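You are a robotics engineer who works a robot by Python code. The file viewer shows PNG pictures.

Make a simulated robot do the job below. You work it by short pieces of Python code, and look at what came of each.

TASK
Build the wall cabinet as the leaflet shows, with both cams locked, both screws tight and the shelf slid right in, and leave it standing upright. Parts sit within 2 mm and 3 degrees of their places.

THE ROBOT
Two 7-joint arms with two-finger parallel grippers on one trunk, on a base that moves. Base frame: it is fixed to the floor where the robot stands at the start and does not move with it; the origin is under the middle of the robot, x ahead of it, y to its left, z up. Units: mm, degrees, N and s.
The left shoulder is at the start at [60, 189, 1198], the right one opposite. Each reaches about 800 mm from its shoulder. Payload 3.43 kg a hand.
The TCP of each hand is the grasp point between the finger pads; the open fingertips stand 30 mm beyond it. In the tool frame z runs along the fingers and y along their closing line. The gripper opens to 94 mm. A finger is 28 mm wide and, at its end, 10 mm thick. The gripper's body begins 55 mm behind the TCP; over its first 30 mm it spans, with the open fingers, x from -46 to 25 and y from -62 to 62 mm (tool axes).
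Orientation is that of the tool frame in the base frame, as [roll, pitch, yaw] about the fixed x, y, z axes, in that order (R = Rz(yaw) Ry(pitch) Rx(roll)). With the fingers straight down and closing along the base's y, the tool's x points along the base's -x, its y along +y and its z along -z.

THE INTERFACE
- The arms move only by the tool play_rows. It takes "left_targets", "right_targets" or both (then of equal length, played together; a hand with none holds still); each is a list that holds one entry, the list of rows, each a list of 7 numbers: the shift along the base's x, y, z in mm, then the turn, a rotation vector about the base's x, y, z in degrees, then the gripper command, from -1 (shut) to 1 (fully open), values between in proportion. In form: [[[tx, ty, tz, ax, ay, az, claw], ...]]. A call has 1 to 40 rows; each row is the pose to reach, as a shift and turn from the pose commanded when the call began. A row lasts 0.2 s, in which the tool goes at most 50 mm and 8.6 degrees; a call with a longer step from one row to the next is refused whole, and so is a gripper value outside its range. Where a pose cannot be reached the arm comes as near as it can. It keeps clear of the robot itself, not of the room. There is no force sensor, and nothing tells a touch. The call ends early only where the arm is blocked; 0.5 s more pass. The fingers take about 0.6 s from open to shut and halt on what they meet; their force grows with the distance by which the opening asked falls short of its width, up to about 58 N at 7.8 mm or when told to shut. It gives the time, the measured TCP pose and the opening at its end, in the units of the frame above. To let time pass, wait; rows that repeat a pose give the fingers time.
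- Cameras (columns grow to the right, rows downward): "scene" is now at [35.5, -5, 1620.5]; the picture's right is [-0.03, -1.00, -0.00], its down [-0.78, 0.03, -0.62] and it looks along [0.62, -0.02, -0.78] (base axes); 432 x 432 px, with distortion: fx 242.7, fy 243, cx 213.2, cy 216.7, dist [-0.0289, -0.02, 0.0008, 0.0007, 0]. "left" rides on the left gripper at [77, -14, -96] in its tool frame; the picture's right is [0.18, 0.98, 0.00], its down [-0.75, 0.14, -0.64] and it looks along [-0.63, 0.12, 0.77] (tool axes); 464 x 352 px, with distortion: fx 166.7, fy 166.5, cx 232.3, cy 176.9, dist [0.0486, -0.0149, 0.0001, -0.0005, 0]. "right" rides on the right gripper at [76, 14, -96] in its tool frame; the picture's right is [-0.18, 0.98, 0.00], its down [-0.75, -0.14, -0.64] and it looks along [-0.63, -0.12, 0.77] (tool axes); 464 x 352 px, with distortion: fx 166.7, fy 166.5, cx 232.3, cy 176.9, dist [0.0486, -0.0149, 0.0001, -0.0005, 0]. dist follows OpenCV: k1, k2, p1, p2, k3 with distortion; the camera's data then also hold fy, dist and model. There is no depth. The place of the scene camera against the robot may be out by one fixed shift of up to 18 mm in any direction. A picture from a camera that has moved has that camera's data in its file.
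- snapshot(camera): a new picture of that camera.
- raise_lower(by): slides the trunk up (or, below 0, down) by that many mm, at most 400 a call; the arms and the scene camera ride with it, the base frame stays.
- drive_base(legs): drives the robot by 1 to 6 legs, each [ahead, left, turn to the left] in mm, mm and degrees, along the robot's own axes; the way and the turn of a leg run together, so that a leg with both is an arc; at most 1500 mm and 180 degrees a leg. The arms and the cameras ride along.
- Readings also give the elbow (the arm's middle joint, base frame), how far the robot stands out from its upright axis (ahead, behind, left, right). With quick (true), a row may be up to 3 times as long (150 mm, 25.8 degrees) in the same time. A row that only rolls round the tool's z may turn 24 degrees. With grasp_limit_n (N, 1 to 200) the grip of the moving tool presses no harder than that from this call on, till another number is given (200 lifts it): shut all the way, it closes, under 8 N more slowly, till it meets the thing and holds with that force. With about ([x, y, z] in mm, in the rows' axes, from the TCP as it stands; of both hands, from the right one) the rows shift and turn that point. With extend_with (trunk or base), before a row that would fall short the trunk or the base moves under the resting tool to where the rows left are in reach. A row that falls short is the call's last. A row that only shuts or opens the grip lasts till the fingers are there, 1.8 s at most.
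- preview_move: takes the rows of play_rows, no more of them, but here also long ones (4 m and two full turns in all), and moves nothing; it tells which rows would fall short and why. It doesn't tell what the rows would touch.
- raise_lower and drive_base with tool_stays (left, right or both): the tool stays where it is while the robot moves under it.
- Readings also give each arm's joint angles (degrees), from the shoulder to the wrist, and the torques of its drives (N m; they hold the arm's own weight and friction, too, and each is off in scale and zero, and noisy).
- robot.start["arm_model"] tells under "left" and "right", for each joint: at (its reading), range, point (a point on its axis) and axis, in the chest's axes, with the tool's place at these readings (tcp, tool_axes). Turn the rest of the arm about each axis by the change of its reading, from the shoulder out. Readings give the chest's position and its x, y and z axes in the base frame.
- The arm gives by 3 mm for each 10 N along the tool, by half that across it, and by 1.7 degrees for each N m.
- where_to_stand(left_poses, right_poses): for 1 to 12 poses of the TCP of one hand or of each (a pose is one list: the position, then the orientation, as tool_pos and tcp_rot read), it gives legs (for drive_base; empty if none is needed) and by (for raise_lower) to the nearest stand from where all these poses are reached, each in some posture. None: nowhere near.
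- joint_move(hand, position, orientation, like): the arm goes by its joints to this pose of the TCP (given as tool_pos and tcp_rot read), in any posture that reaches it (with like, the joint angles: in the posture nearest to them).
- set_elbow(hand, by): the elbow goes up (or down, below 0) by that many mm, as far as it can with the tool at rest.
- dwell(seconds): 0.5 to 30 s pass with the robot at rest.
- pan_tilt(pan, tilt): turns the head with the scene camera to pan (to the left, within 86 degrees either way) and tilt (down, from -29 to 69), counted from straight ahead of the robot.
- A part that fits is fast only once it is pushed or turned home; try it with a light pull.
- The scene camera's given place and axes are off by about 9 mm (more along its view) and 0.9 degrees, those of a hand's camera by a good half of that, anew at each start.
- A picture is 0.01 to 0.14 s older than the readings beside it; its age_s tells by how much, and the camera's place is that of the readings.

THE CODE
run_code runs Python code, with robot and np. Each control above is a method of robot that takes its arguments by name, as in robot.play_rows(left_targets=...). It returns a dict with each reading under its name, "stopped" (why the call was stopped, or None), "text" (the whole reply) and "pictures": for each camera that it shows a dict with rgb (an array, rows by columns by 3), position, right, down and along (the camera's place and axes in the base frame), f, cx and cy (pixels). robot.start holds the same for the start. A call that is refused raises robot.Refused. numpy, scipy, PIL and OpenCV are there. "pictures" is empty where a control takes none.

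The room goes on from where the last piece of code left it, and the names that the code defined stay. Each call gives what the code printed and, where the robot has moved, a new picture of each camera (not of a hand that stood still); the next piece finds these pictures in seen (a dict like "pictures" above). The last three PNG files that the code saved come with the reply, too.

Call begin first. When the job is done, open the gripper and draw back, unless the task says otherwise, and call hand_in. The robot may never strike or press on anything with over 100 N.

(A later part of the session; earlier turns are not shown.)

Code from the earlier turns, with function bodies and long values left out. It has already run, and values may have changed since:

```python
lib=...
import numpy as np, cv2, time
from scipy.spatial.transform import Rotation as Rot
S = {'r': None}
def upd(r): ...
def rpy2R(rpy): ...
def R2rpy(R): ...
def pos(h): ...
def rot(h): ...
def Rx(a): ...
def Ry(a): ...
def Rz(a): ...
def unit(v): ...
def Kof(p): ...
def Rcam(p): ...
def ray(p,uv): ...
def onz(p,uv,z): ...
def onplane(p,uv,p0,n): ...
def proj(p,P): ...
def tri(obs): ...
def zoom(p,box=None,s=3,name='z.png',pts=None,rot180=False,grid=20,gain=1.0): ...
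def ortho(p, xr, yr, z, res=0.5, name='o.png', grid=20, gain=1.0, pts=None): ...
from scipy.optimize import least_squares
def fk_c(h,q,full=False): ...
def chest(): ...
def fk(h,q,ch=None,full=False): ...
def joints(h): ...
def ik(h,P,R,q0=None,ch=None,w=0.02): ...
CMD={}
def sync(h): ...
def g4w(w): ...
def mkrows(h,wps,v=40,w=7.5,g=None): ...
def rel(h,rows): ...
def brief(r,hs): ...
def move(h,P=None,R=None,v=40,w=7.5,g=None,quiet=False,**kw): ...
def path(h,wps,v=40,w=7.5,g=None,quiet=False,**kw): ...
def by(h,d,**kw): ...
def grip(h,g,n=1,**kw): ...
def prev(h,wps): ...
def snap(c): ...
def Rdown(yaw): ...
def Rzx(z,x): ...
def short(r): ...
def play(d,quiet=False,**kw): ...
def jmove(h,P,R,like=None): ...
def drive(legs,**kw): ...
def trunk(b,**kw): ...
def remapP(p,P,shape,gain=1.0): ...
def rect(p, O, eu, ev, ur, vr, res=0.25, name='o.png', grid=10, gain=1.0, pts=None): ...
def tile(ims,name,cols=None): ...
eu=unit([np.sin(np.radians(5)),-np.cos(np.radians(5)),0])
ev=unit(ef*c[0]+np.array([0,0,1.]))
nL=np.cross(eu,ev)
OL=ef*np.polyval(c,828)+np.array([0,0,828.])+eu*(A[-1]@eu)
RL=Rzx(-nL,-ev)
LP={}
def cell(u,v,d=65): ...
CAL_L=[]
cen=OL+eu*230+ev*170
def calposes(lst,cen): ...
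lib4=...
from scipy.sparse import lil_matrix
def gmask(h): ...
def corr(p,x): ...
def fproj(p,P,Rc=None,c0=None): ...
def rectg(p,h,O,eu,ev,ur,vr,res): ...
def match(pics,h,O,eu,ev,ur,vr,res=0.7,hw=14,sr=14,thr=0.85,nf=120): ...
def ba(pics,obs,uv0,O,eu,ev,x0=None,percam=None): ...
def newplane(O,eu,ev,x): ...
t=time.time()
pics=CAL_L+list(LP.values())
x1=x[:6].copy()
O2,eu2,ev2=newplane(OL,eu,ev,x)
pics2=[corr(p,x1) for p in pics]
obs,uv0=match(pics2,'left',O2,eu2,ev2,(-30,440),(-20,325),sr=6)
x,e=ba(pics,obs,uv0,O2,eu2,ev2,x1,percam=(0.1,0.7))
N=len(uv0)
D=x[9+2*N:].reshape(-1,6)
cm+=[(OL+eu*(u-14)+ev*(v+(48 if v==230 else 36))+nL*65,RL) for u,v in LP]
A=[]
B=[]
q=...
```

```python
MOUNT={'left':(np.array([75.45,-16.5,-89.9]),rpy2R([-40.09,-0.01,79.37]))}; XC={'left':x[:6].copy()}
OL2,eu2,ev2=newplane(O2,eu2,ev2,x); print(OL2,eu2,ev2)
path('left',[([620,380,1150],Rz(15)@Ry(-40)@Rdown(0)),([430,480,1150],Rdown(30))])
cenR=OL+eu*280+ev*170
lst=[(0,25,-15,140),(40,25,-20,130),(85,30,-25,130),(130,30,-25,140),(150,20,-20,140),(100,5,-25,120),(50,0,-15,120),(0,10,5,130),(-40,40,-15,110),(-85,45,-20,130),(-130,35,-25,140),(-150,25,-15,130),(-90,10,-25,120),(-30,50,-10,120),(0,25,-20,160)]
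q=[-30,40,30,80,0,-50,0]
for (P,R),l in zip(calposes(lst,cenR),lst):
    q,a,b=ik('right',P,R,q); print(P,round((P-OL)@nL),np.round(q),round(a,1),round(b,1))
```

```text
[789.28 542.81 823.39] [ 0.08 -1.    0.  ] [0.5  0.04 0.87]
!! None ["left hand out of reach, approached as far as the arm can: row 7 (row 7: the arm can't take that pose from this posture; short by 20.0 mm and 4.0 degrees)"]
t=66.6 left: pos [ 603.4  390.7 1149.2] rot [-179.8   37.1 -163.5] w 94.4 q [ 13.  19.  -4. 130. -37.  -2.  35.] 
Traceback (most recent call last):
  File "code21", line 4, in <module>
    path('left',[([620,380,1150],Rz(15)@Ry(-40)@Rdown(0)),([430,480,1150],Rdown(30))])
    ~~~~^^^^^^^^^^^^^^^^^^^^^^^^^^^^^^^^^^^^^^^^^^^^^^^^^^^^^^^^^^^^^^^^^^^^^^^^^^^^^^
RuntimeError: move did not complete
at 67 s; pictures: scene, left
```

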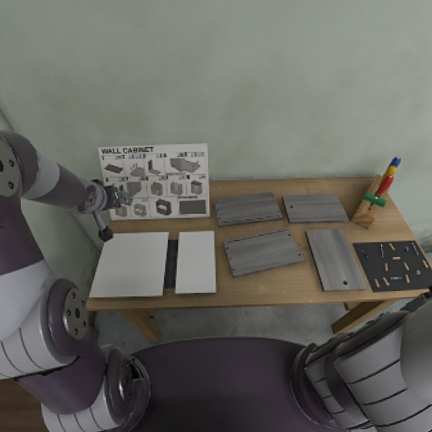

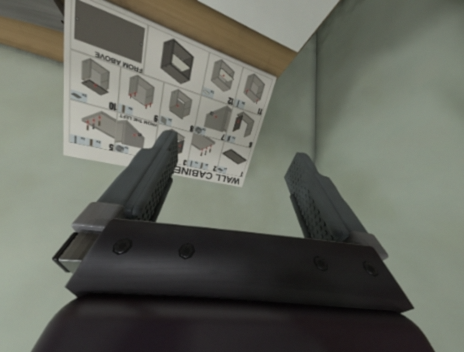

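```python
q,a,b=ik('left',np.array([430,480,1150.]),Rdown(30),[40,10,10,120,0,50,0]); print(q,a,b)
jmove('left',np.array([430,480,1150.]),Rdown(30),q)
cenR=OL+eu*280+ev*170
lst=[(0,25,-15,140),(40,25,-20,130),(85,30,-25,130),(130,30,-25,140),(150,20,-20,140),(100,5,-25,120),(50,0,-15,120),(0,10,-10,130),(-40,40,-15,110),(-85,45,-20,130),(-130,35,-25,140),(-150,25,-15,130),(-90,10,-25,120),(-30,50,-10,120),(0,25,-20,160)]
q=[-30,40,30,80,0,-50,0]
for (P,R),l in zip(calposes(lst,cenR),lst):
    q,a,b=ik('right',P,R,q); print(P,round((P-OL)@nL),np.round(q),round(a,1),round(b,1))
```

```text
[ 37.44   9.33   8.09 116.55  -0.05  46.   -12.53] 0.000739749754238724 0.0005588191520728423
t=68.2 left: pos [ 429.9  481.4 1150.4] rot [-180.     0.  -150.1] w 94.4 q [ 38.  18. -10. 126.   0.  46. -13.] 
[ 789.77  210.31 1055.9 ] 137 [-25.  49.  26.  72.  -0. -41.   0.] 0.0 0.0
[ 805.02  185.71 1032.69] 114 [-21.  55.  27.  69.  -5. -50.  42.] 0.0 0.0
[815.16 160.44 991.61] 86 [-16.  66.  25.  63. -17. -58.  92.] 0.0 0.0
[798.   161.07 960.12] 84 [-16.  70.  25.  63. -15. -62. 136.] 0.0 0.0
[772.99 189.32 962.74] 104 [-26.  65.  26.  69.   7. -58. 148.] 0.0 0.0
[784.28 206.48 978.81] 102 [-34.  72.  18.  64.  33. -61.  86.] 0.0 0.0
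[ 791.51  227.34 1034.79] 123 [-36.  66.   8.  70.  51. -47.  21.] 0.0 0.0
[ 794.07  243.97 1062.48] 134 [-34.  61.   4.  76.  41. -35. -26.] 0.0 0.0
[ 806.81  223.84 1037.25] 112 [-19.  66.   4.  76. -30. -42. -23.] 0.0 0.0
[ 779.17  202.84 1002.76] 119 [-16.  68.  10.  77. -34. -57. -71.] 0.0 0.0
[763.63 205.86 960.12] 110 [ -21.   73.   15.   74.  -15.  -66. -125.] 0.0 0.0
[766.08 222.61 972.56] 113 [ -28.   68.   12.   78.    4.  -52. -151.] 0.0 0.0
[768.07 283.59 986.57] 114 [ -40.   79.    8.   61.   37.  -56. -109.] 0.0 0.0
[ 820.65  204.21 1053.2 ] 110 [-13.  69.  -4.  73. -61. -39.   9.] 0.0 0.0
[ 766.94  197.12 1049.02] 154 [-25.  60.   5.  94.  -0. -57.   0.] 0.0 0.0
at 68 s; pictures: scene, left
```

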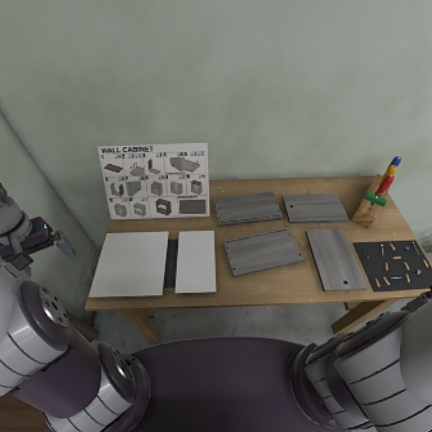

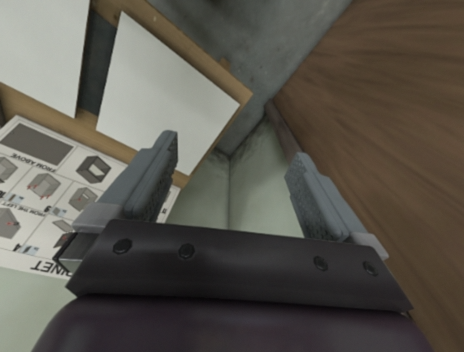

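```python
lst=[(a,b,c,d+25) for a,b,c,d in lst]; cmR=calposes(lst,cenR)
P,R=cmR[0]; P1=np.array([600,-50,1150.])
q,a,b=ik('right',P1,R,[-10,20,20,110,0,-45,0]); print(q,a,b)
jmove('right',P1,R,q)
CAL_R=[]
for P,R in cmR:
    move('right',P,R,quiet=True)
    p=snap('right'); p['q']=joints('right'); p['ch']=chest(); CAL_R.append(p)
move('right',P1,R)
pics=CAL_R
obs,uv0=match(pics,'right',OL2,eu2,ev2,(-30,440),(-20,325),sr=20); print(len(obs),len(uv0))
x,e=ba(pics,obs,uv0,OL2,eu2,ev2); print(x[:9],np.median(np.abs(e)))
x1=x[:6].copy()
obs,uv0=match([corr(p,x1) for p in pics],'right',OL2,eu2,ev2,(-30,440),(-20,325),sr=7)
x,e=ba(pics,obs,uv0,OL2,eu2,ev2,x1,percam=(0.06,0.6)); print(x[:9],np.median(np.abs(e)))
N=len(uv0); D=x[9+2*N:].reshape(-1,6); A=[];B=[];C=[]
for j,p in enumerate(pics):
    q=corr(p,x[:6]); c=q['position']+D[j,3:]; R=Rot.from_rotvec(np.radians(D[j,:3])).as_matrix()@Rcam(q)
    fp,fR=fk('right',p['q'],p['ch'])
    A.append(np.r_[p['tR'].T@(c-p['tp']),R2rpy(p['tR'].T@R)]); B.append(np.r_[cmR[j][1].T@(c-cmR[j][0]),R2rpy(cmR[j][1].T@R)]); C.append(np.r_[fR.T@(c-fp),R2rpy(fR.T@R)])
print(D.std(0))
for Z in (A,B,C): print(np.mean(Z,0),np.std(Z,0))
```

```text
[ 14.13   8.62  29.82 136.55 -40.08 -69.59   3.41] 0.007965985960125455 0.002171213518672965
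t=71.3 right: pos [ 601.3  -51.4 1149.2] rot [-179.4   73.2 -149.4] w 94.0 q [ 14.   6.  33. 135. -40. -68.   4.] 
t=101.5 right: pos [ 598.9  -50.8 1149.8] rot [ 179.4   78.3 -150.4] w 94.0 q [ 15.  12.  30. 137. -40. -78.   1.] 
2097 245
[-0.16  0.35  0.22 -5.51  0.23  3.01  0.72 -0.14 -0.48] 0.18118037103672435
[-0.21  0.61 -0.25 -5.4  -2.12  6.17 -0.47  0.08  0.02] 0.04170583343662315
[0.07 0.05 0.05 0.53 0.52 0.61]
[ 75.25   8.69 -91.59 -40.14   0.31 100.04] [0.93 0.81 0.52 0.07 0.11 0.05]
[ 75.24   8.18 -92.46 -40.1    0.34 100.  ] [1.04 0.84 0.59 0.11 0.19 0.2 ]
[ 75.05   8.24 -91.83 -40.16   0.29 100.1 ] [1.46 1.52 0.5  0.07 0.07 0.05]
at 101 s; pictures: scene, right
```

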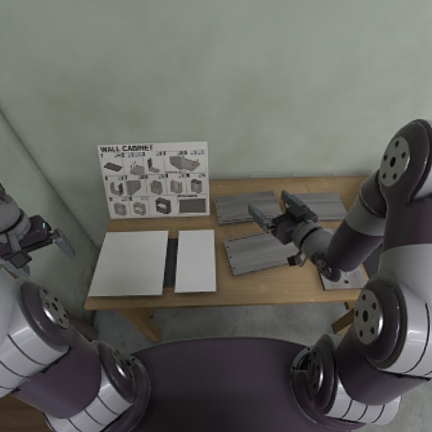

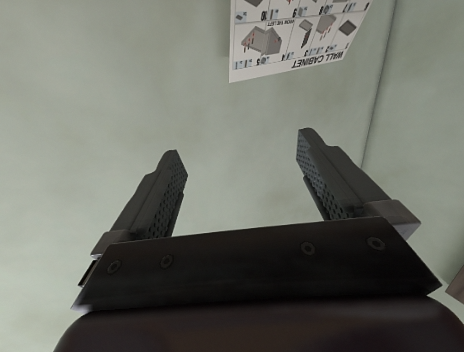

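```python
MOUNT['right']=(np.array([75.25,8.69,-91.59]),rpy2R([-40.14,0.31,100.04])); XC['right']=x[:6].copy()
lib5 = r'''
TA=5.0; RT=Rz(TA)      # table frame: base = RT @ T
def pos(h): return RT.T@np.array(S['r'][h+'_tool_pos'],float)
def rot(h): return RT.T@rpy2R(S['r'][h+'_tcp_rot'])
def chest(): return RT.T@np.array(S['r']['chest position'],float), RT.T@np.array(S['r']['chest axes'],float).T
def rel(h,rows):
    P0,R0=CMD[h]
    return [[float(x) for x in np.r_[RT@(P-P0),RT@np.degrees(Rot.from_matrix(R@R0.T).as_rotvec()),g]] for P,R,g in rows]
def brief(r,hs):
    s=''
    for h in hs:
        s+=f"{h}: pos {np.round(pos(h),1)} err {np.round(pos(h)-CMD[h][0],1)} rerr {np.round(np.degrees(Rot.from_matrix(rot(h)@CMD[h][1].T).as_rotvec()),1)} w {S['r'][h+'_grip_width']} q {np.round(joints(h))} "
    print(f"t={r.get('time')} "+s)
def jmove(h,P,R,like=None):
    P=np.array(P,float); kw={}
    if like is not None:
        q,a,b=ik(h,P,R,like); kw={'like':[float(x) for x in q]}
    r=upd(robot.joint_move(hand=h,position=[float(x) for x in RT@P],orientation=[float(x) for x in R2rpy(RT@R)],**kw))
    S['last']=r; CMD[h]=(P,R); brief(r,[h])
    if short(r) or r.get('stopped') or np.linalg.norm(pos(h)-P)>6: sync(h); print(r['text']); raise RuntimeError('jmove')
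    return r
def setcam(p,c,R):
    p=dict(p); p['position']=np.array(c,float); p['right'],p['down'],p['along']=R[:,0],R[:,1],R[:,2]; return p
def attool(p,P,R):
    t,M=MOUNT[p['h']]; p=setcam(p,P+R@t,R@M); p['tp']=P; p['tR']=R; return p
def intool(p): return attool(p,np.zeros(3),np.eye(3))
def snap(c):
    r=robot.snapshot(camera=c); upd(r); p=dict(r['pictures'][c]); p['h']=c
    p=setcam(p,RT.T@np.array(p['position']),RT.T@Rcam(p))
    if c=='scene': return corr(p,XC['scene']) if 'scene' in XC else p
    q=corr(p,XC[c]); t,M=MOUNT[c]; R2=Rcam(q)@M.T; R1=rot(c)
    R=Rot.from_matrix([R1,R2]).mean().as_matrix(); P=(pos(c)+q['position']-R@t)/2
    p=attool(p,P,R); p['cmd']=CMD[c]; p['q']=joints(c); p['w']=S['r'][c+'_grip_width']; p['tau']=np.array(S['r'][c+'_joint torques']); p['ch']=chest()
    return p
'''
open('lib5.py','w').write(lib5); exec(lib5)
for h in CMD: CMD[h]=(RT.T@CMD[h][0],RT.T@CMD[h][1])
sync('left')
FG={'left':[],'right':[]}
for g in (0.2,-0.5,-1):
    play({h:[(CMD[h][0],CMD[h][1],g)]*5 for h in ('left','right')})
    for h in FG: FG[h].append(snap(h))
play({h:[(CMD[h][0],CMD[h][1],1)]*5 for h in ('left','right')})
for h in FG: FG[h].append(snap(h))
def fingerpts(w): return np.array([[sx*14,sy*(w/2+d),z] for sx in(-1,1) for sy in (-1,1) for d,z in ((0,30),(10,30),(0,0))])
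for h,n in (('right','a.png'),('left','b.png')):
    tile([zoom(p,(140,105,340,235),4,'z.png',proj(intool(p),fingerpts(p['w']))) for p in FG[h]],n,2)
```

```text
t=103.6 left: pos [ 470.6  441.8 1151. ] err [-0.  -0.5 -0.5] rerr [-0.   0.1  0. ] w 55.8 q [ 38.  18. -10. 126.  -0.  47. -13.] right: pos [ 593.2 -103.4 1150.1] err [-0.1 -1.3  0.1] rerr [-0.   0.3  0.1] w 55.9 q [ 15.  12.  30. 137. -40. -78.   1.] 
t=104.9 left: pos [ 471.1  440.2 1150.9] err [ 0.4 -2.  -0.6] rerr [-0.   0.1  0. ] w 23.9 q [ 38.  18. -10. 126.  -0.  47. -13.] right: pos [ 593.3 -103.9 1150.3] err [-0.1 -1.8  0.3] rerr [-0.   0.3  0.1] w 24.1 q [ 15.  12.  30. 137. -40. -78.   1.] 
t=106.3 left: pos [ 471.2  440.7 1151.1] err [ 0.6 -1.6 -0.4] rerr [0.  0.2 0. ] w 0.2 q [ 38.  18. -10. 125.  -0.  47. -13.] right: pos [ 593.4 -103.2 1150.6] err [ 0.  -1.1  0.6] rerr [-0.   0.  -0.1] w 0.0 q [ 15.  12.  30. 137. -40. -78.   1.] 
t=108.1 left: pos [ 471.5  440.2 1150.7] err [ 0.8 -2.1 -0.8] rerr [-0.   0.1  0. ] w 94.1 q [ 38.  18. -10. 126.   0.  47. -13.] right: pos [ 592.9 -103.8 1150.4] err [-0.4 -1.7  0.4] rerr [-0.1  0.2  0.1] w 94.1 q [ 15.  12.  30. 137. -40. -78.   1.]
at 108 s; pictures: scene, a.png, z.png, b.png
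```

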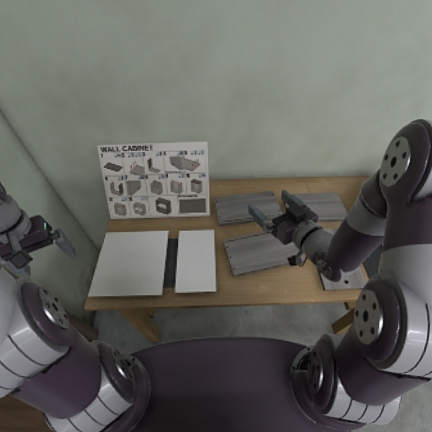

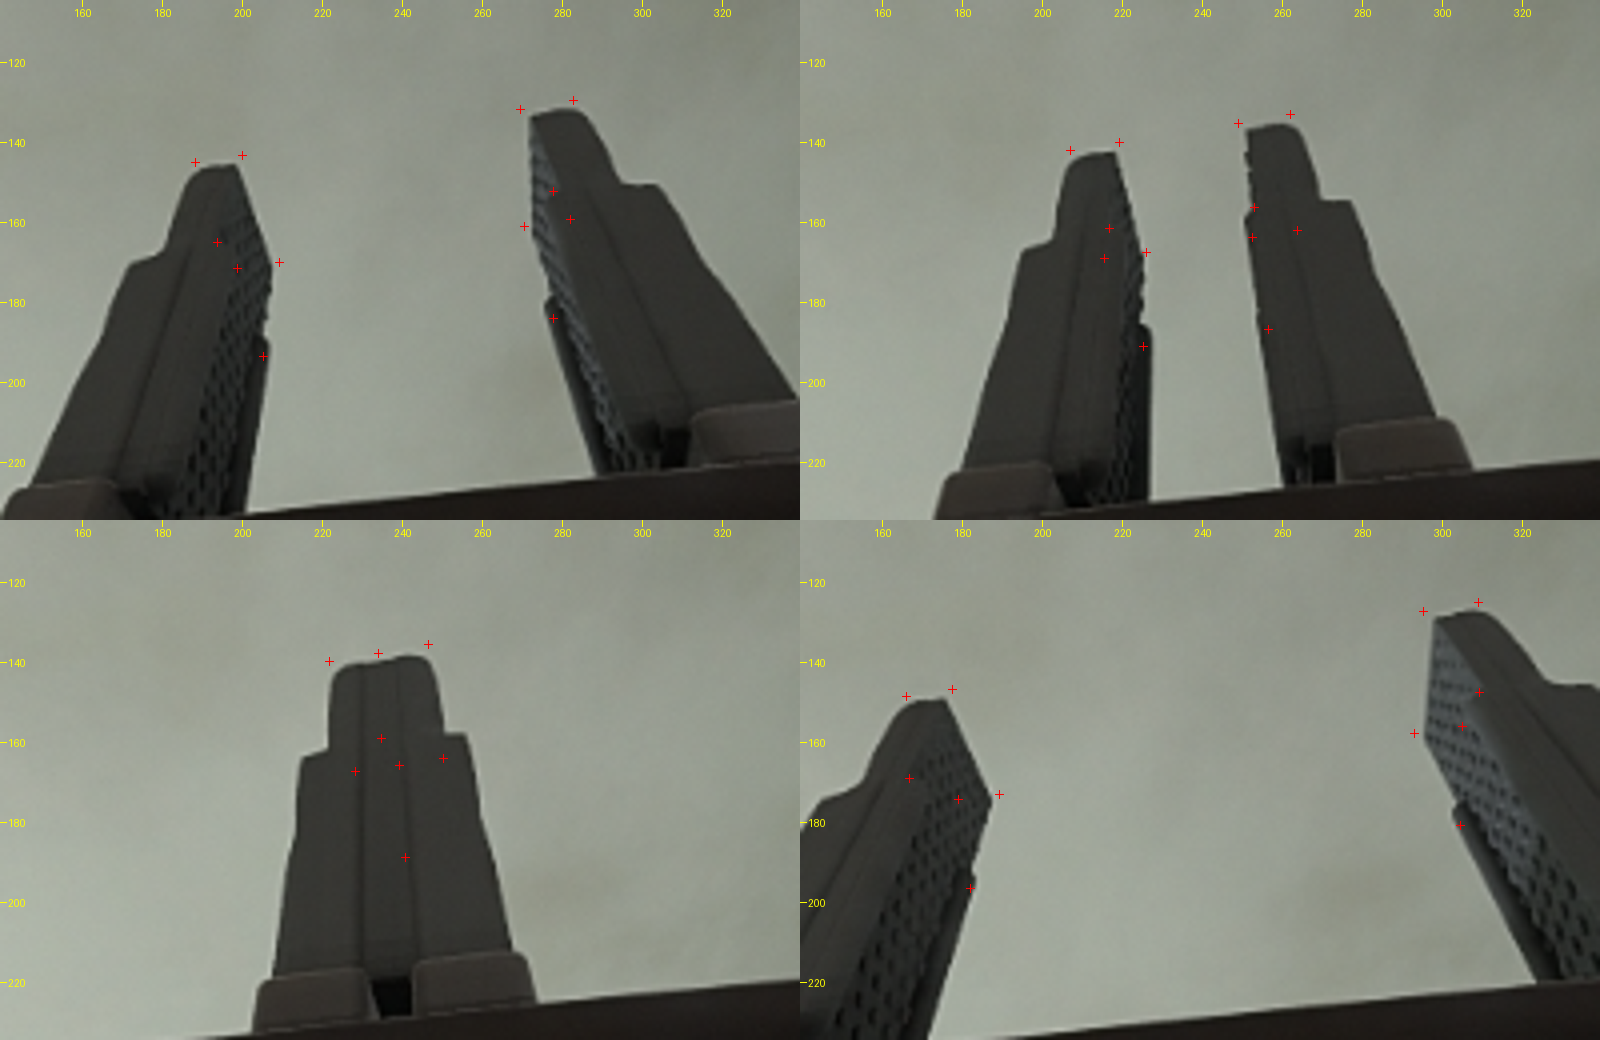

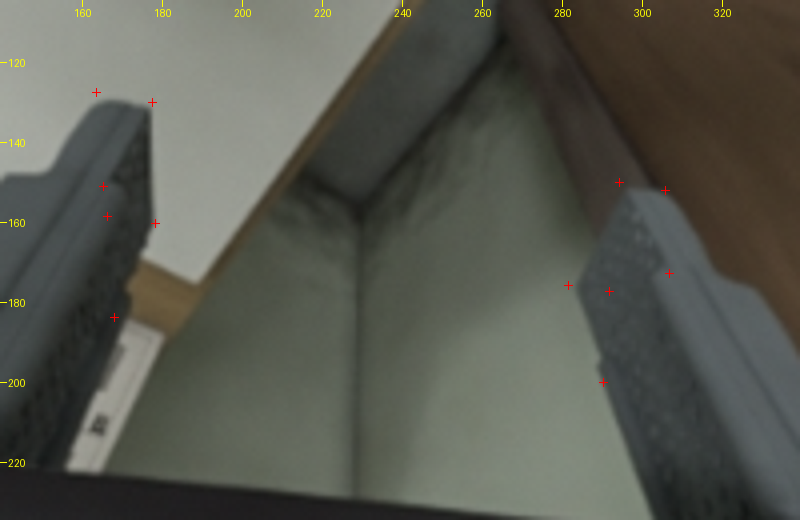

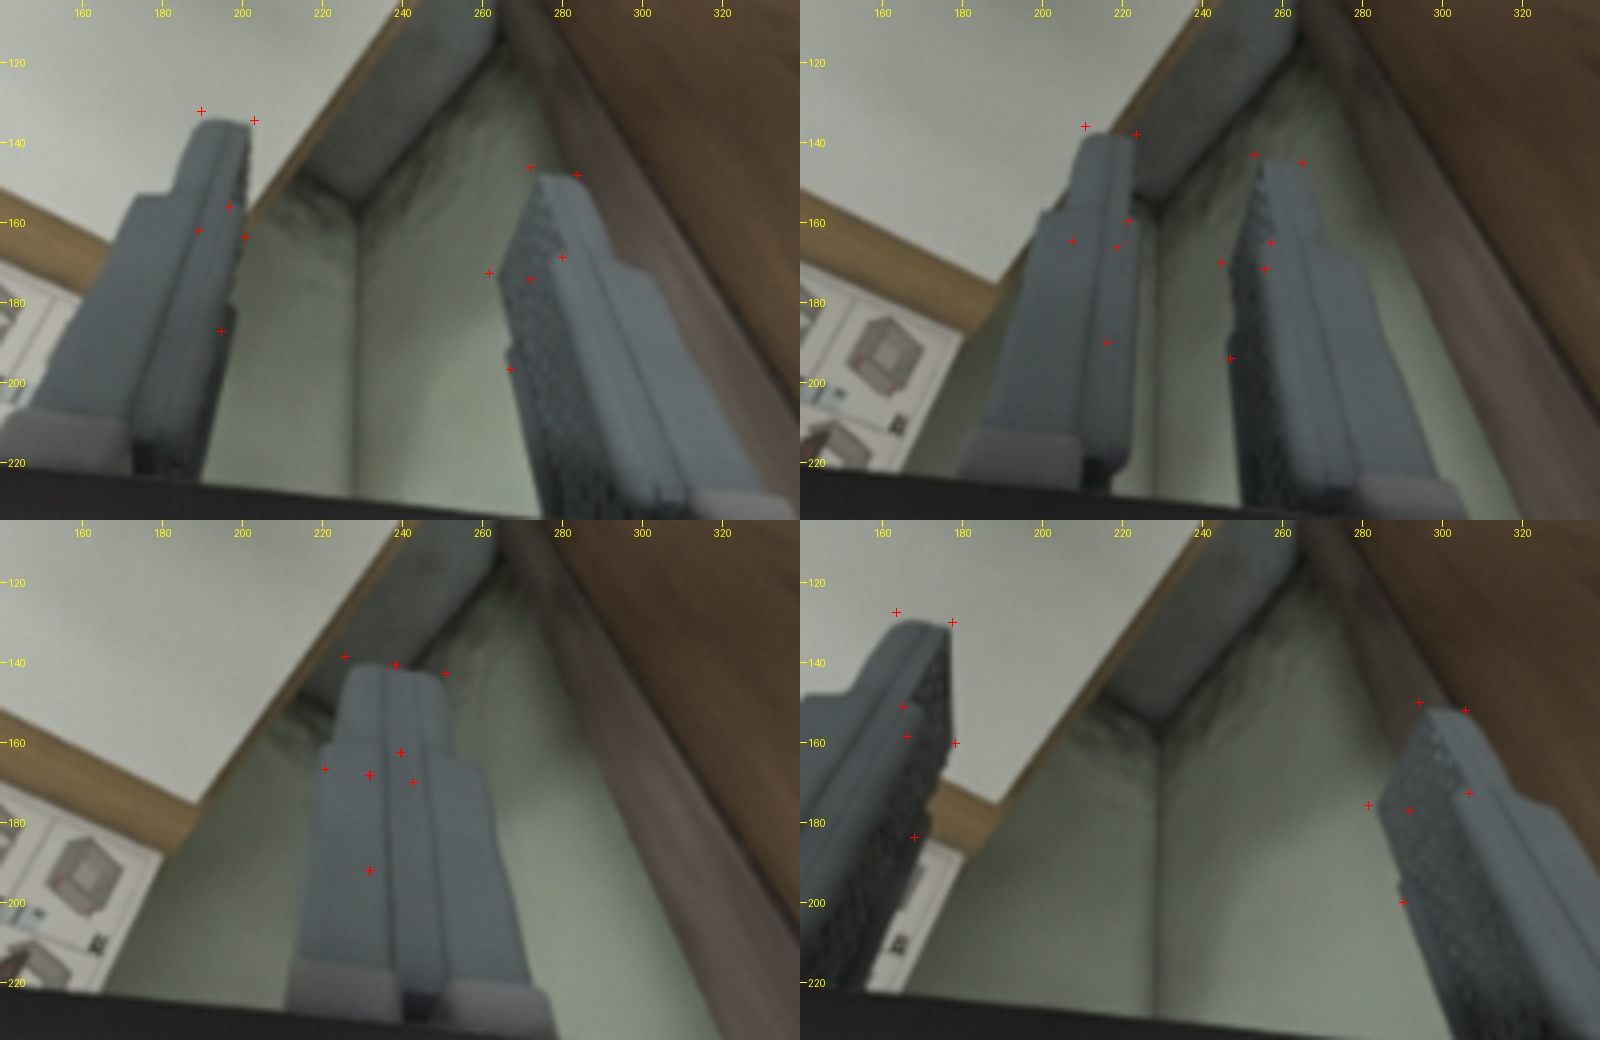

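```python
lib=lib.replace("    I.save(name); return I\ndef ortho","    if name: I.save(name)\n    return I\ndef ortho")
src=lib[lib.index('def zoom'):lib.index('def ortho')]; exec(src)
def ftri(h,l):
    o=[]
    for i,s,uv in l:
        p=intool(FG[h][i]); p['position']=p['position']-np.array([0,s*FG[h][i]['w']/2,0]); o.append((p,uv))
    X,e=tri(o); print(X,np.round(e,1).tolist())
ftri('right',[(3,1,(298,128.7)),(0,1,(271.7,133.3)),(1,1,(251,136.7))])
ftri('right',[(3,-1,(175.8,148.8)),(0,-1,(198.5,145.5)),(1,-1,(218,142.3))])
ftri('right',[(3,-1,(187.3,174.5)),(0,-1,(207.3,171.5))])
ftri('left',[(3,1,(296.5,151.7)),(0,1,(274.2,147.8)),(1,1,(255,145))])
ftri('left',[(3,-1,(176.8,131.5)),(0,-1,(202,135.6)),(1,-1,(222.6,139))])
ftri('left',[(3,1,(283.7,176.5)),(0,1,(263.8,173.5))])
```

```text
[14.08  1.07 27.01] [[-0.1, 0.1], [0.1, -0.1], [-0.1, 0.0]]
[13.77 -1.04 27.37] [[-0.0, 0.2], [0.1, -0.1], [-0.1, -0.0]]
[-14.32  -1.82  28.67] [[-0.0, -0.1], [0.0, 0.1]]
[13.57  1.64 28.81] [[0.0, -0.0], [-0.1, 0.2], [0.0, -0.2]]
[12.87 -0.71 30.33] [[-0.1, -0.3], [0.2, 0.1], [-0.1, 0.2]]
[-13.73   1.68  29.14] [[0.0, -0.0], [-0.0, 0.0]]
at 108 s; pictures: none, as the robot has not moved
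```

```python
jmove('right',[560,-130,1050],Rdown(0),[0,20,20,100,0,40,0])
SV=[]
SV.append(snap('right'))
for P in ([640,-40,980],[640,-220,980]):
    move('right',P); SV.append(snap('right'))
ortho(SV[0],(420,900),(-450,150),836,0.5,'a.png',50)
ortho(SV[1],(520,800),(-200,100),836,0.3,'b.png',20)
ortho(SV[2],(520,800),(-400,-100),836,0.3,'c.png',20)
```

```text
t=110.8 right: pos [ 560.  -130.7 1049.7] err [ 0.  -0.7 -0.3] rerr [-0.2  0.  -0.2] w 94.1 q [ -1.  18.  19. 111.   0.  32.   1.] 
t=112.6 right: pos [642.  -41.  979.3] err [ 2.  -1.  -0.7] rerr [-0.2 -0.1 -0.2] w 94.1 q [-12.  40.  17.  89.  -0.  34.  13.] 
t=114.1 right: pos [ 640.1 -221.2  976.8] err [ 0.1 -1.2 -3.2] rerr [-0.  -0.1 -0.1] w 94.1 q [ 12.  40.  18.  89.   0.  34. -11.]
at 114 s; pictures: scene, right, a.png, b.png, c.png
```

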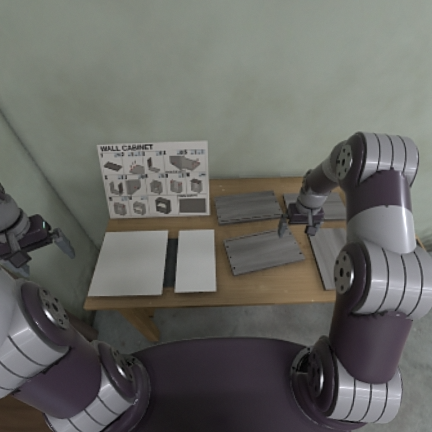

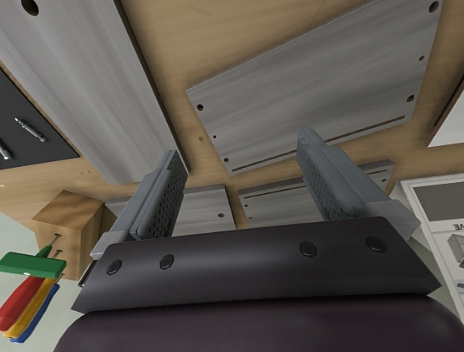

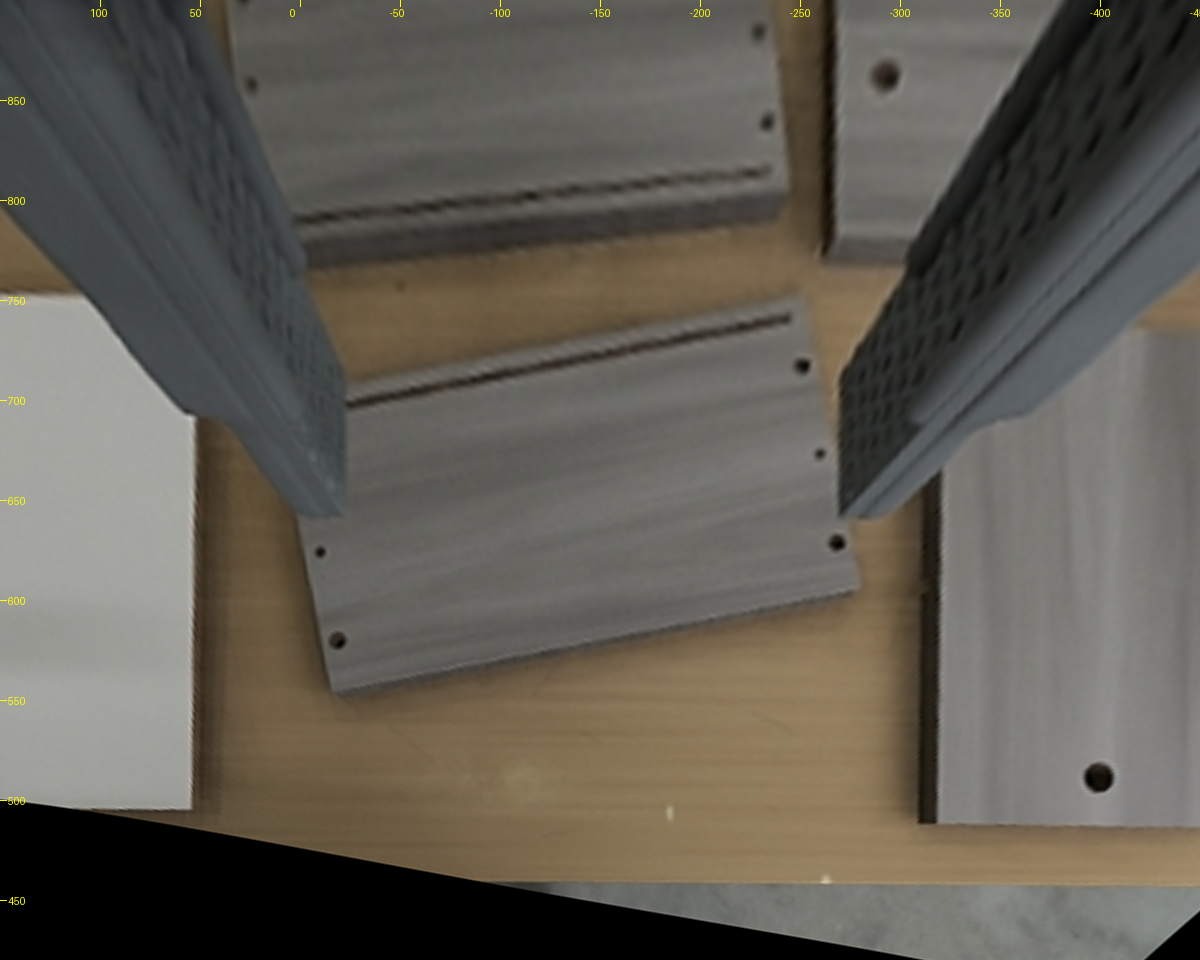

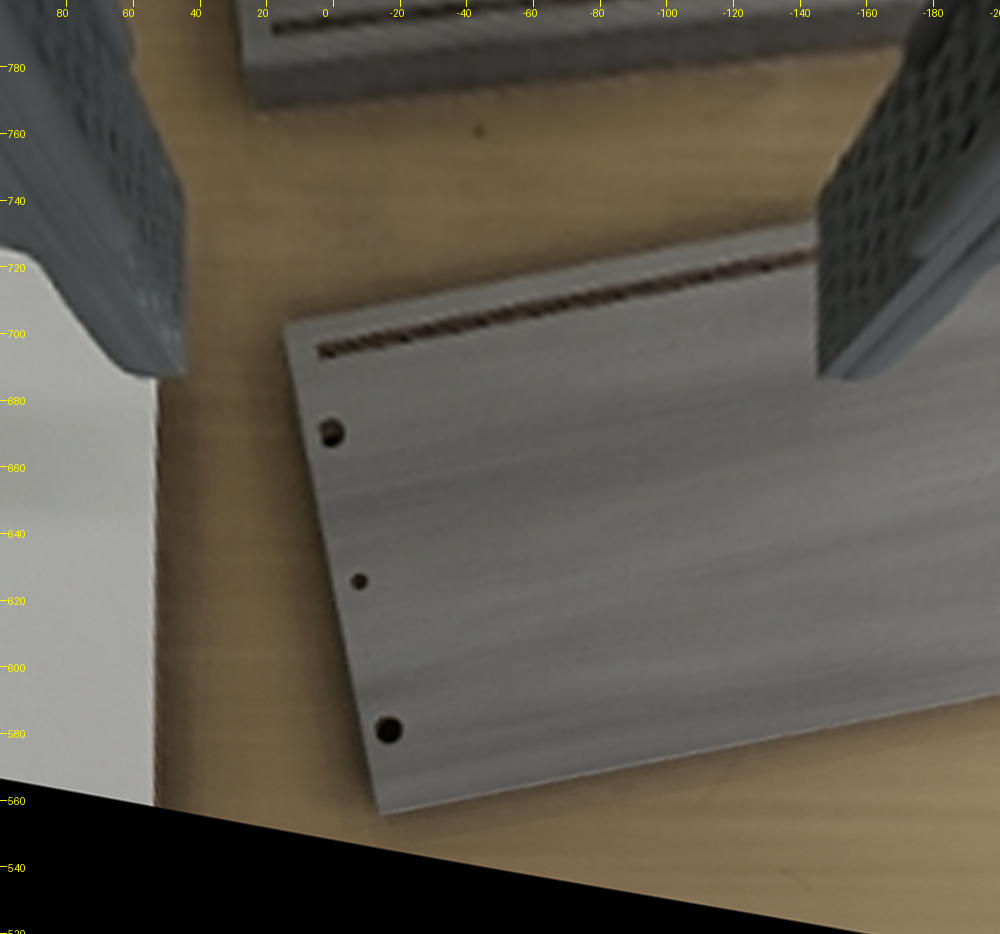

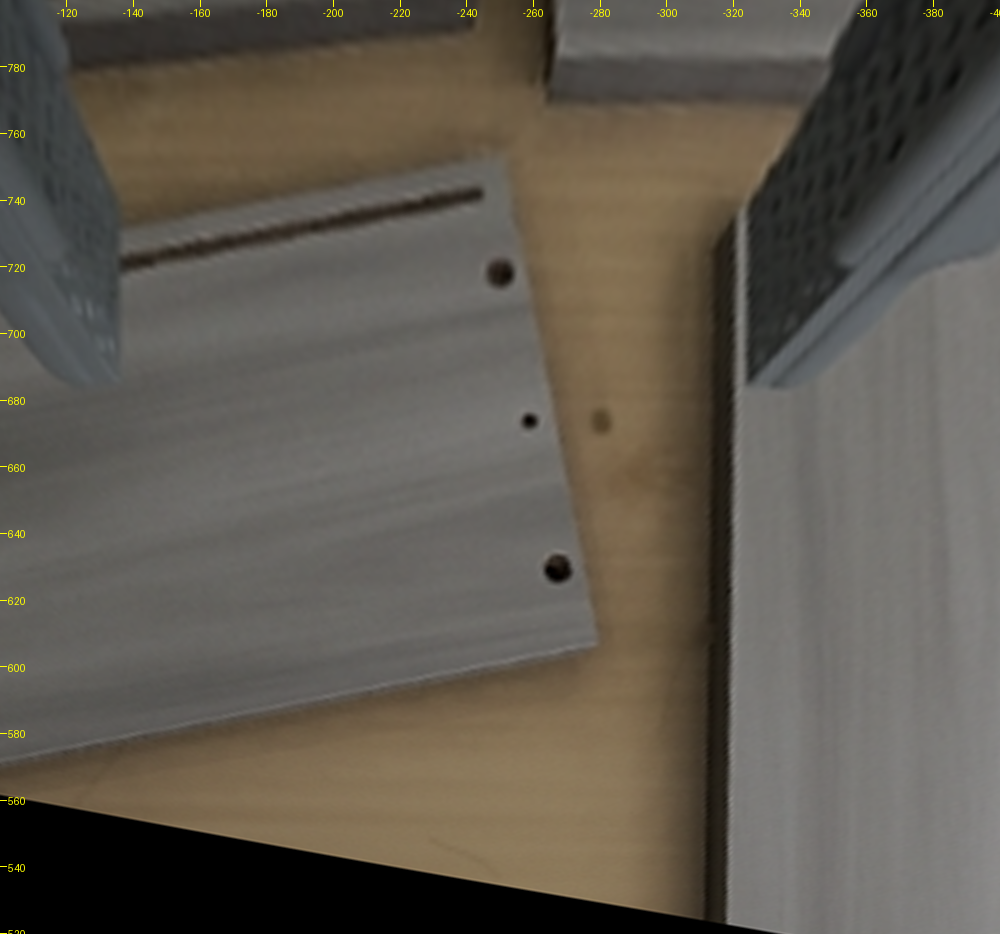

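```python
Rt=Ry(-12)@Rdown(0)
for P in ([850,-60,985],[850,-220,985],[850,-370,1000]):
    move('right',P,Rt); SV.append(snap('right'))
ortho(SV[3],(750,980),(-200,100),836,0.3,'a.png',20)
ortho(SV[4],(750,980),(-370,-70),836,0.3,'b.png',20)
ortho(SV[5],(700,1000),(-660,-240),836,0.4,'c.png',20)
```

```text
!! None ['right hand out of reach, approached as far as the arm can: row 7 (row 7: joint 6 at its end (1 is at the shoulder); short by 31.0 mm and 1.0 degrees)']
t=116.0 right: pos [825.9 -78.1 985.5] err [0. 0. 0.] rerr [0. 0. 0.] w 94.1 q [-6. 74. -2. 42. -1. 55.  6.] 
Traceback (most recent call last):
  File "code27", line 4, in <module>
    move('right',P,Rt); SV.append(snap('right'))
    ~~~~^^^^^^^^^^^^^^
RuntimeError: move did not complete
at 116 s; pictures: scene, right
```

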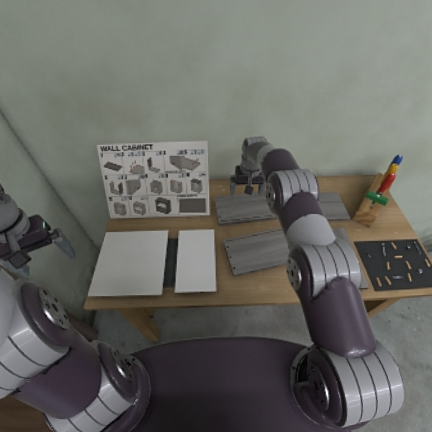

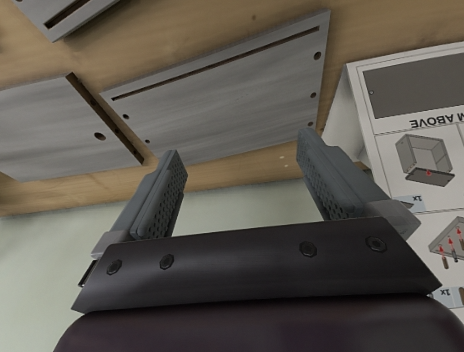

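```python
SV.append(snap('right'))
for P in ([815,-210,985],[790,-360,1000]):
    move('right',P,Rt); SV.append(snap('right'))
ortho(SV[3],(750,980),(-200,100),836,0.3,'a.png',20)
ortho(SV[4],(750,980),(-370,-70),836,0.3,'b.png',20)
ortho(SV[5],(700,1000),(-660,-240),836,0.4,'c.png',20)
```

```text
t=118.0 right: pos [ 813.1 -210.8  983. ] err [-1.9 -0.8 -2. ] rerr [ 0.1  0.1 -0.1] w 94.1 q [ 8. 68.  2. 50.  2. 48. -9.] 
!! None ['right hand out of reach, approached as far as the arm can: row 4 (row 4: joint 6 at its end (1 is at the shoulder); short by 5.0 mm and 0.0 degrees)']
t=119.5 right: pos [ 788.6 -357.1 1000.1] err [0. 0. 0.] rerr [0. 0. 0.] w 94.1 q [ 23.  72.  -1.  42.   6.  56. -26.] 
Traceback (most recent call last):
  File "code28", line 4, in <module>
    move('right',P,Rt); SV.append(snap('right'))
    ~~~~^^^^^^^^^^^^^^
RuntimeError: move did not complete
at 119 s; pictures: scene, right
```

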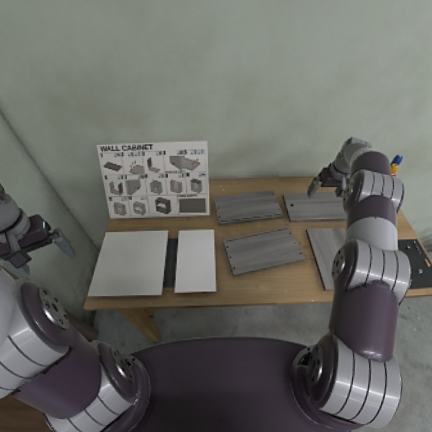

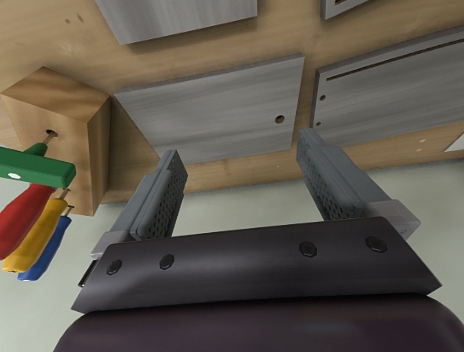

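```python
SV.append(snap('right'))
ortho(SV[3],(750,980),(-260,60),836,0.3,'a.png',20)
ortho(SV[4],(750,980),(-370,-70),836,0.3,'b.png',20)
ortho(SV[5],(700,1000),(-660,-240),836,0.4,'c.png',20)
```

```text
at 119 s; pictures: a.png, b.png, c.png
```

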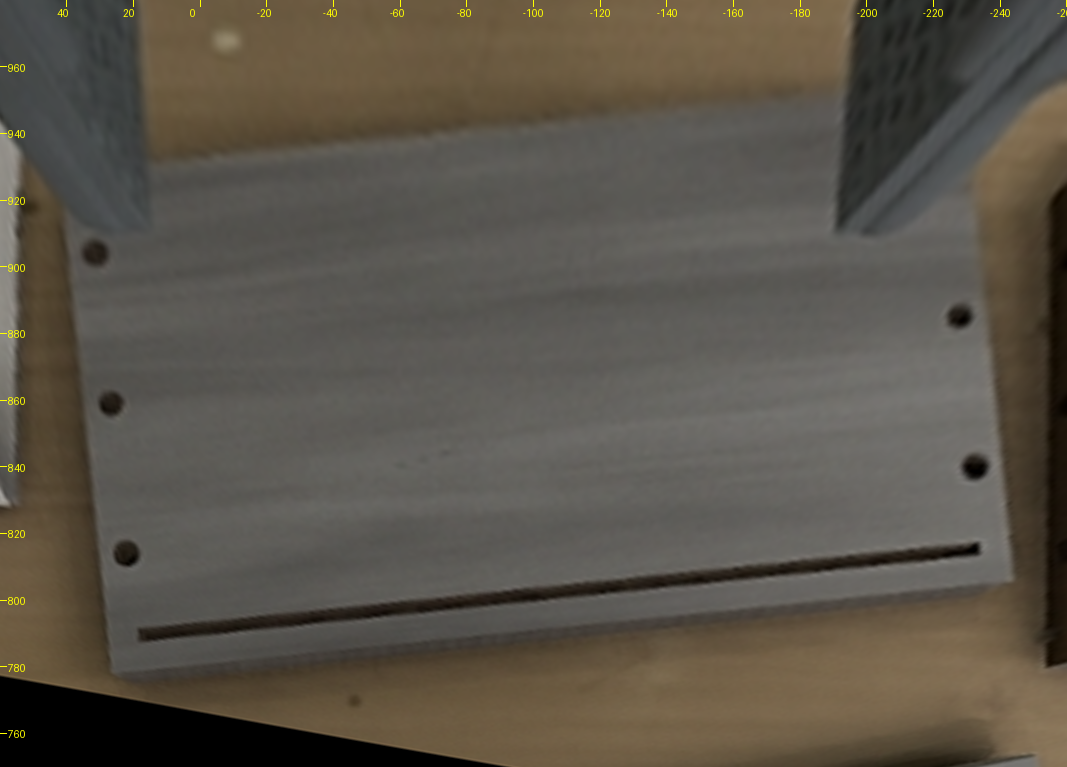

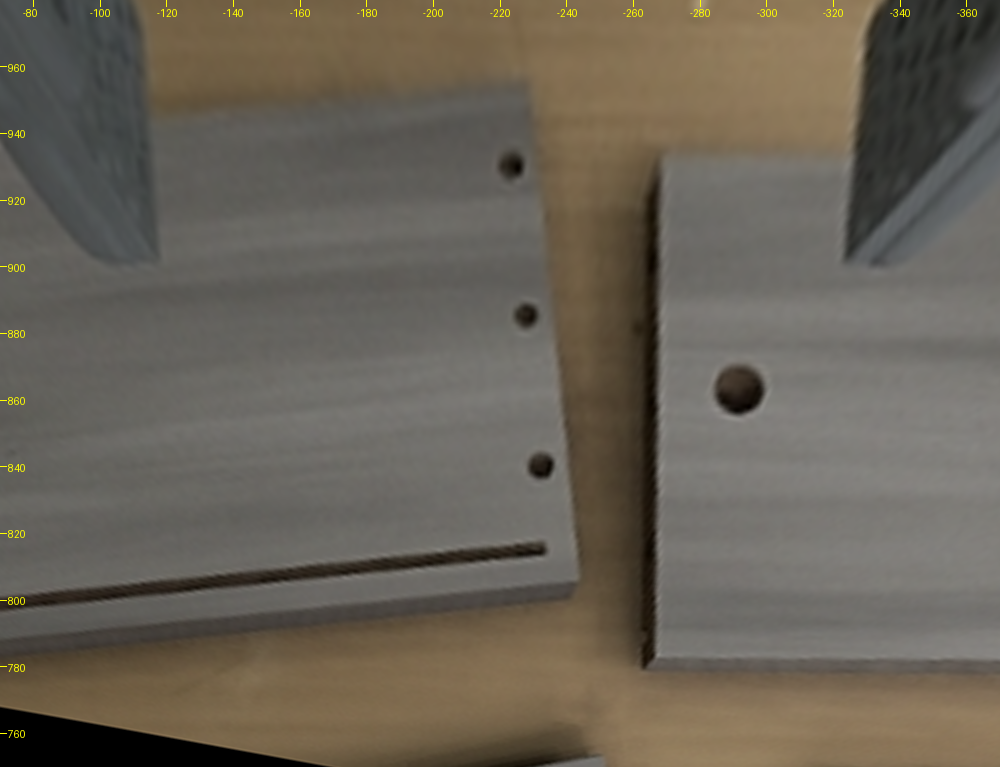

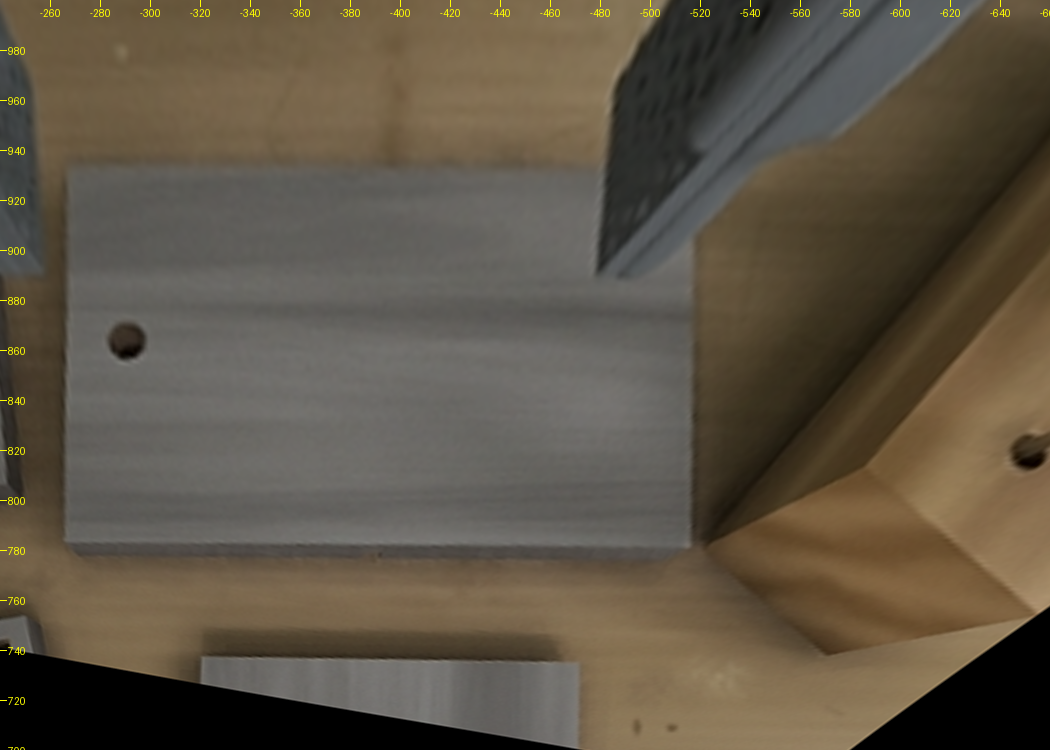

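```python
move('right',[560,-250,1060],Rdown(0))
drive([[20,-350,0]])
print(chest())
move('right',[620,-640,980],Rdown(0)); SV.append(snap('right'))
ortho(SV[-1],(470,740),(-830,-470),824,0.3,'a.png',20,gain=1.4)
```

```text
t=122.8 right: pos [ 560.6 -246.4 1055.8] err [ 0.6  3.6 -4.2] rerr [-0.2 -0.3  0.3] w 94.1 q [ 18.  21.  15. 109.   0.  34. -18.] 
[198.2, -284.0, 4.8] [458.0, 262.0, 450.0, 361.0] None []
t=125.7 left: pos [ 491.6   88.2 1149.6] err [0. 0. 0.] rerr [0. 0. 0.] w 94.1 q [ 38.  17. -10. 125.   0.  48. -13.] right: pos [ 578.7 -598.7 1056.7] err [0. 0. 0.] rerr [0. 0. 0.] w 94.1 q [ 18.  21.  15. 109.   0.  34. -18.] 
(array([ 173.83, -297.48, 1208.1 ]), array([[ 1.,  0.,  0.],
       [-0.,  1.,  0.],
       [-0., -0.,  1.]]))
t=126.8 right: pos [ 618.8 -640.   979. ] err [-1.2  0.  -1. ] rerr [-0.   0.1  0. ] w 94.1 q [ 22.  38.  16.  95.   0.  31. -22.]
at 127 s; pictures: scene, right, left, a.png
```

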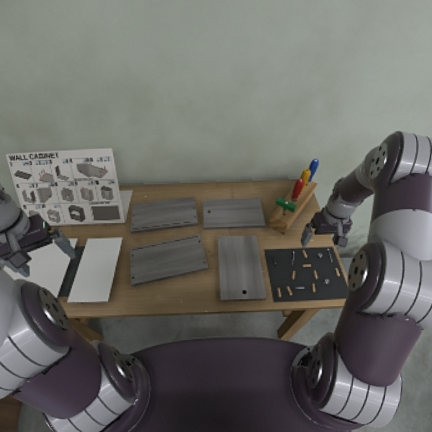

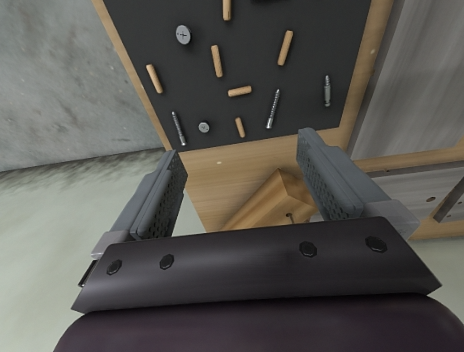

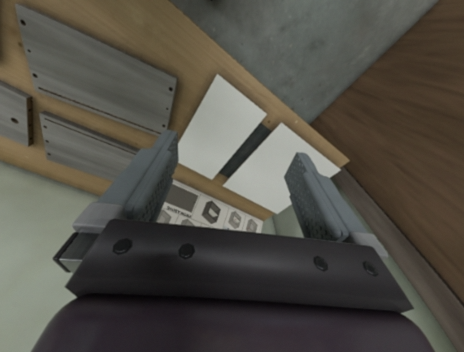

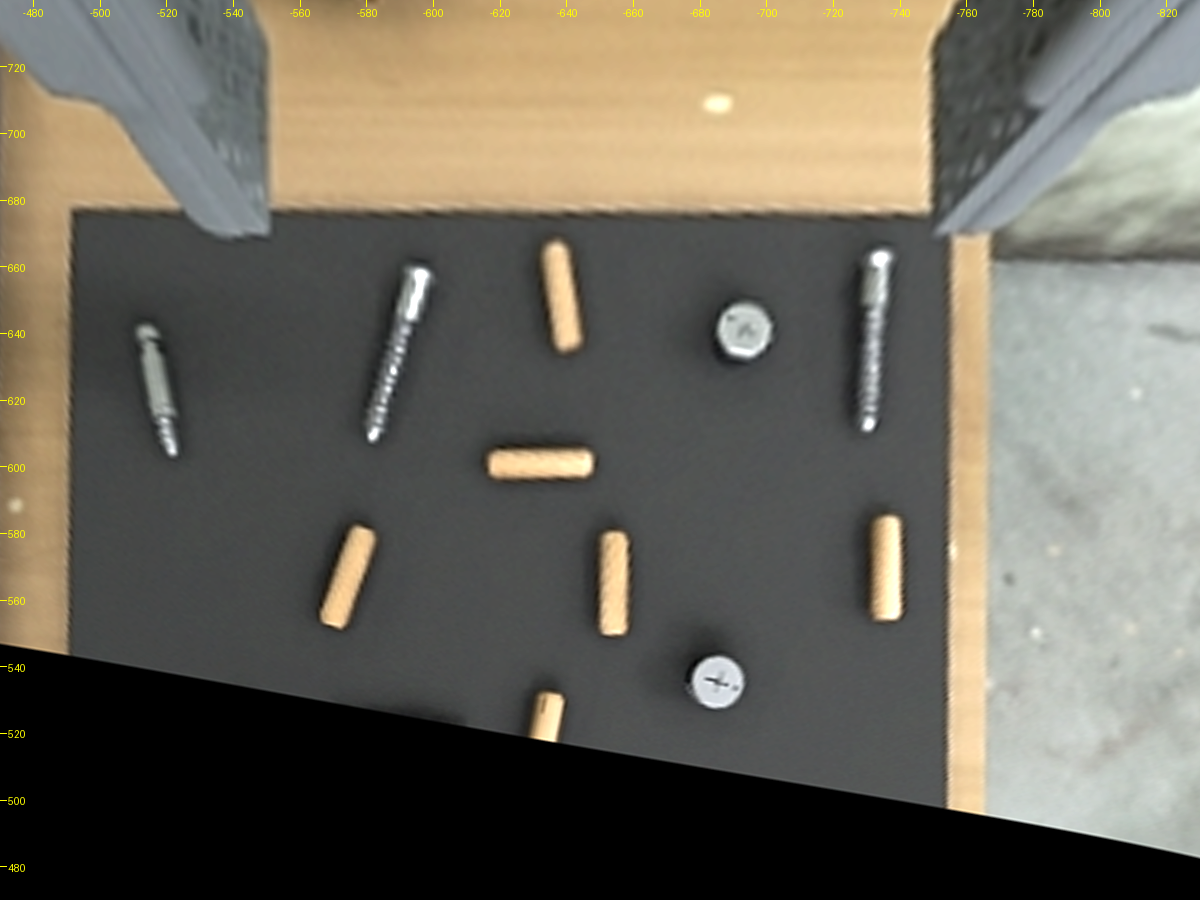

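```python
MV=[]
for P in ([550,-590,900],[550,-690,900],[655,-700,890],[655,-560,890]):
    move('right',P,Rdown(0)); MV.append(snap('right'))
ortho(MV[0],(470,610),(-680,-480),824,0.2,'a.png',10,gain=1.2)
tile([ortho(MV[1],(510,560),(-710,-660),834,0.1,None,10),ortho(MV[2],(610,660),(-720,-670),834,0.1,None,10)],'b.png')
ortho(MV[3],(595,675),(-620,-495),824,0.1,'c.png',10,gain=1.2)
```

```text
t=127.9 right: pos [ 550.9 -589.8  900.3] err [0.9 0.2 0.3] rerr [-0.1 -0.1 -0. ] w 94.1 q [ 18.  38.  28. 105.  -0.   9. -18.] 
t=128.9 right: pos [ 549.8 -692.9  900. ] err [-0.2 -2.9  0. ] rerr [ 0.2 -0.1 -0.1] w 94.1 q [ 33.  43.  24.  97.   1.  16. -34.] 
t=130.0 right: pos [ 652.9 -700.7  888.5] err [-2.1 -0.7 -1.5] rerr [-0.   0.2  0. ] w 94.1 q [ 27.  58.  15.  75.  -0.  32. -27.] 
t=131.4 right: pos [ 655.  -560.8  888.1] err [ 0.  -0.8 -1.9] rerr [-0.1 -0.2 -0. ] w 94.1 q [ 10.  51.  20.  84.  -0.  24. -10.]
at 131 s; pictures: scene, right, a.png, b.png, c.png
```

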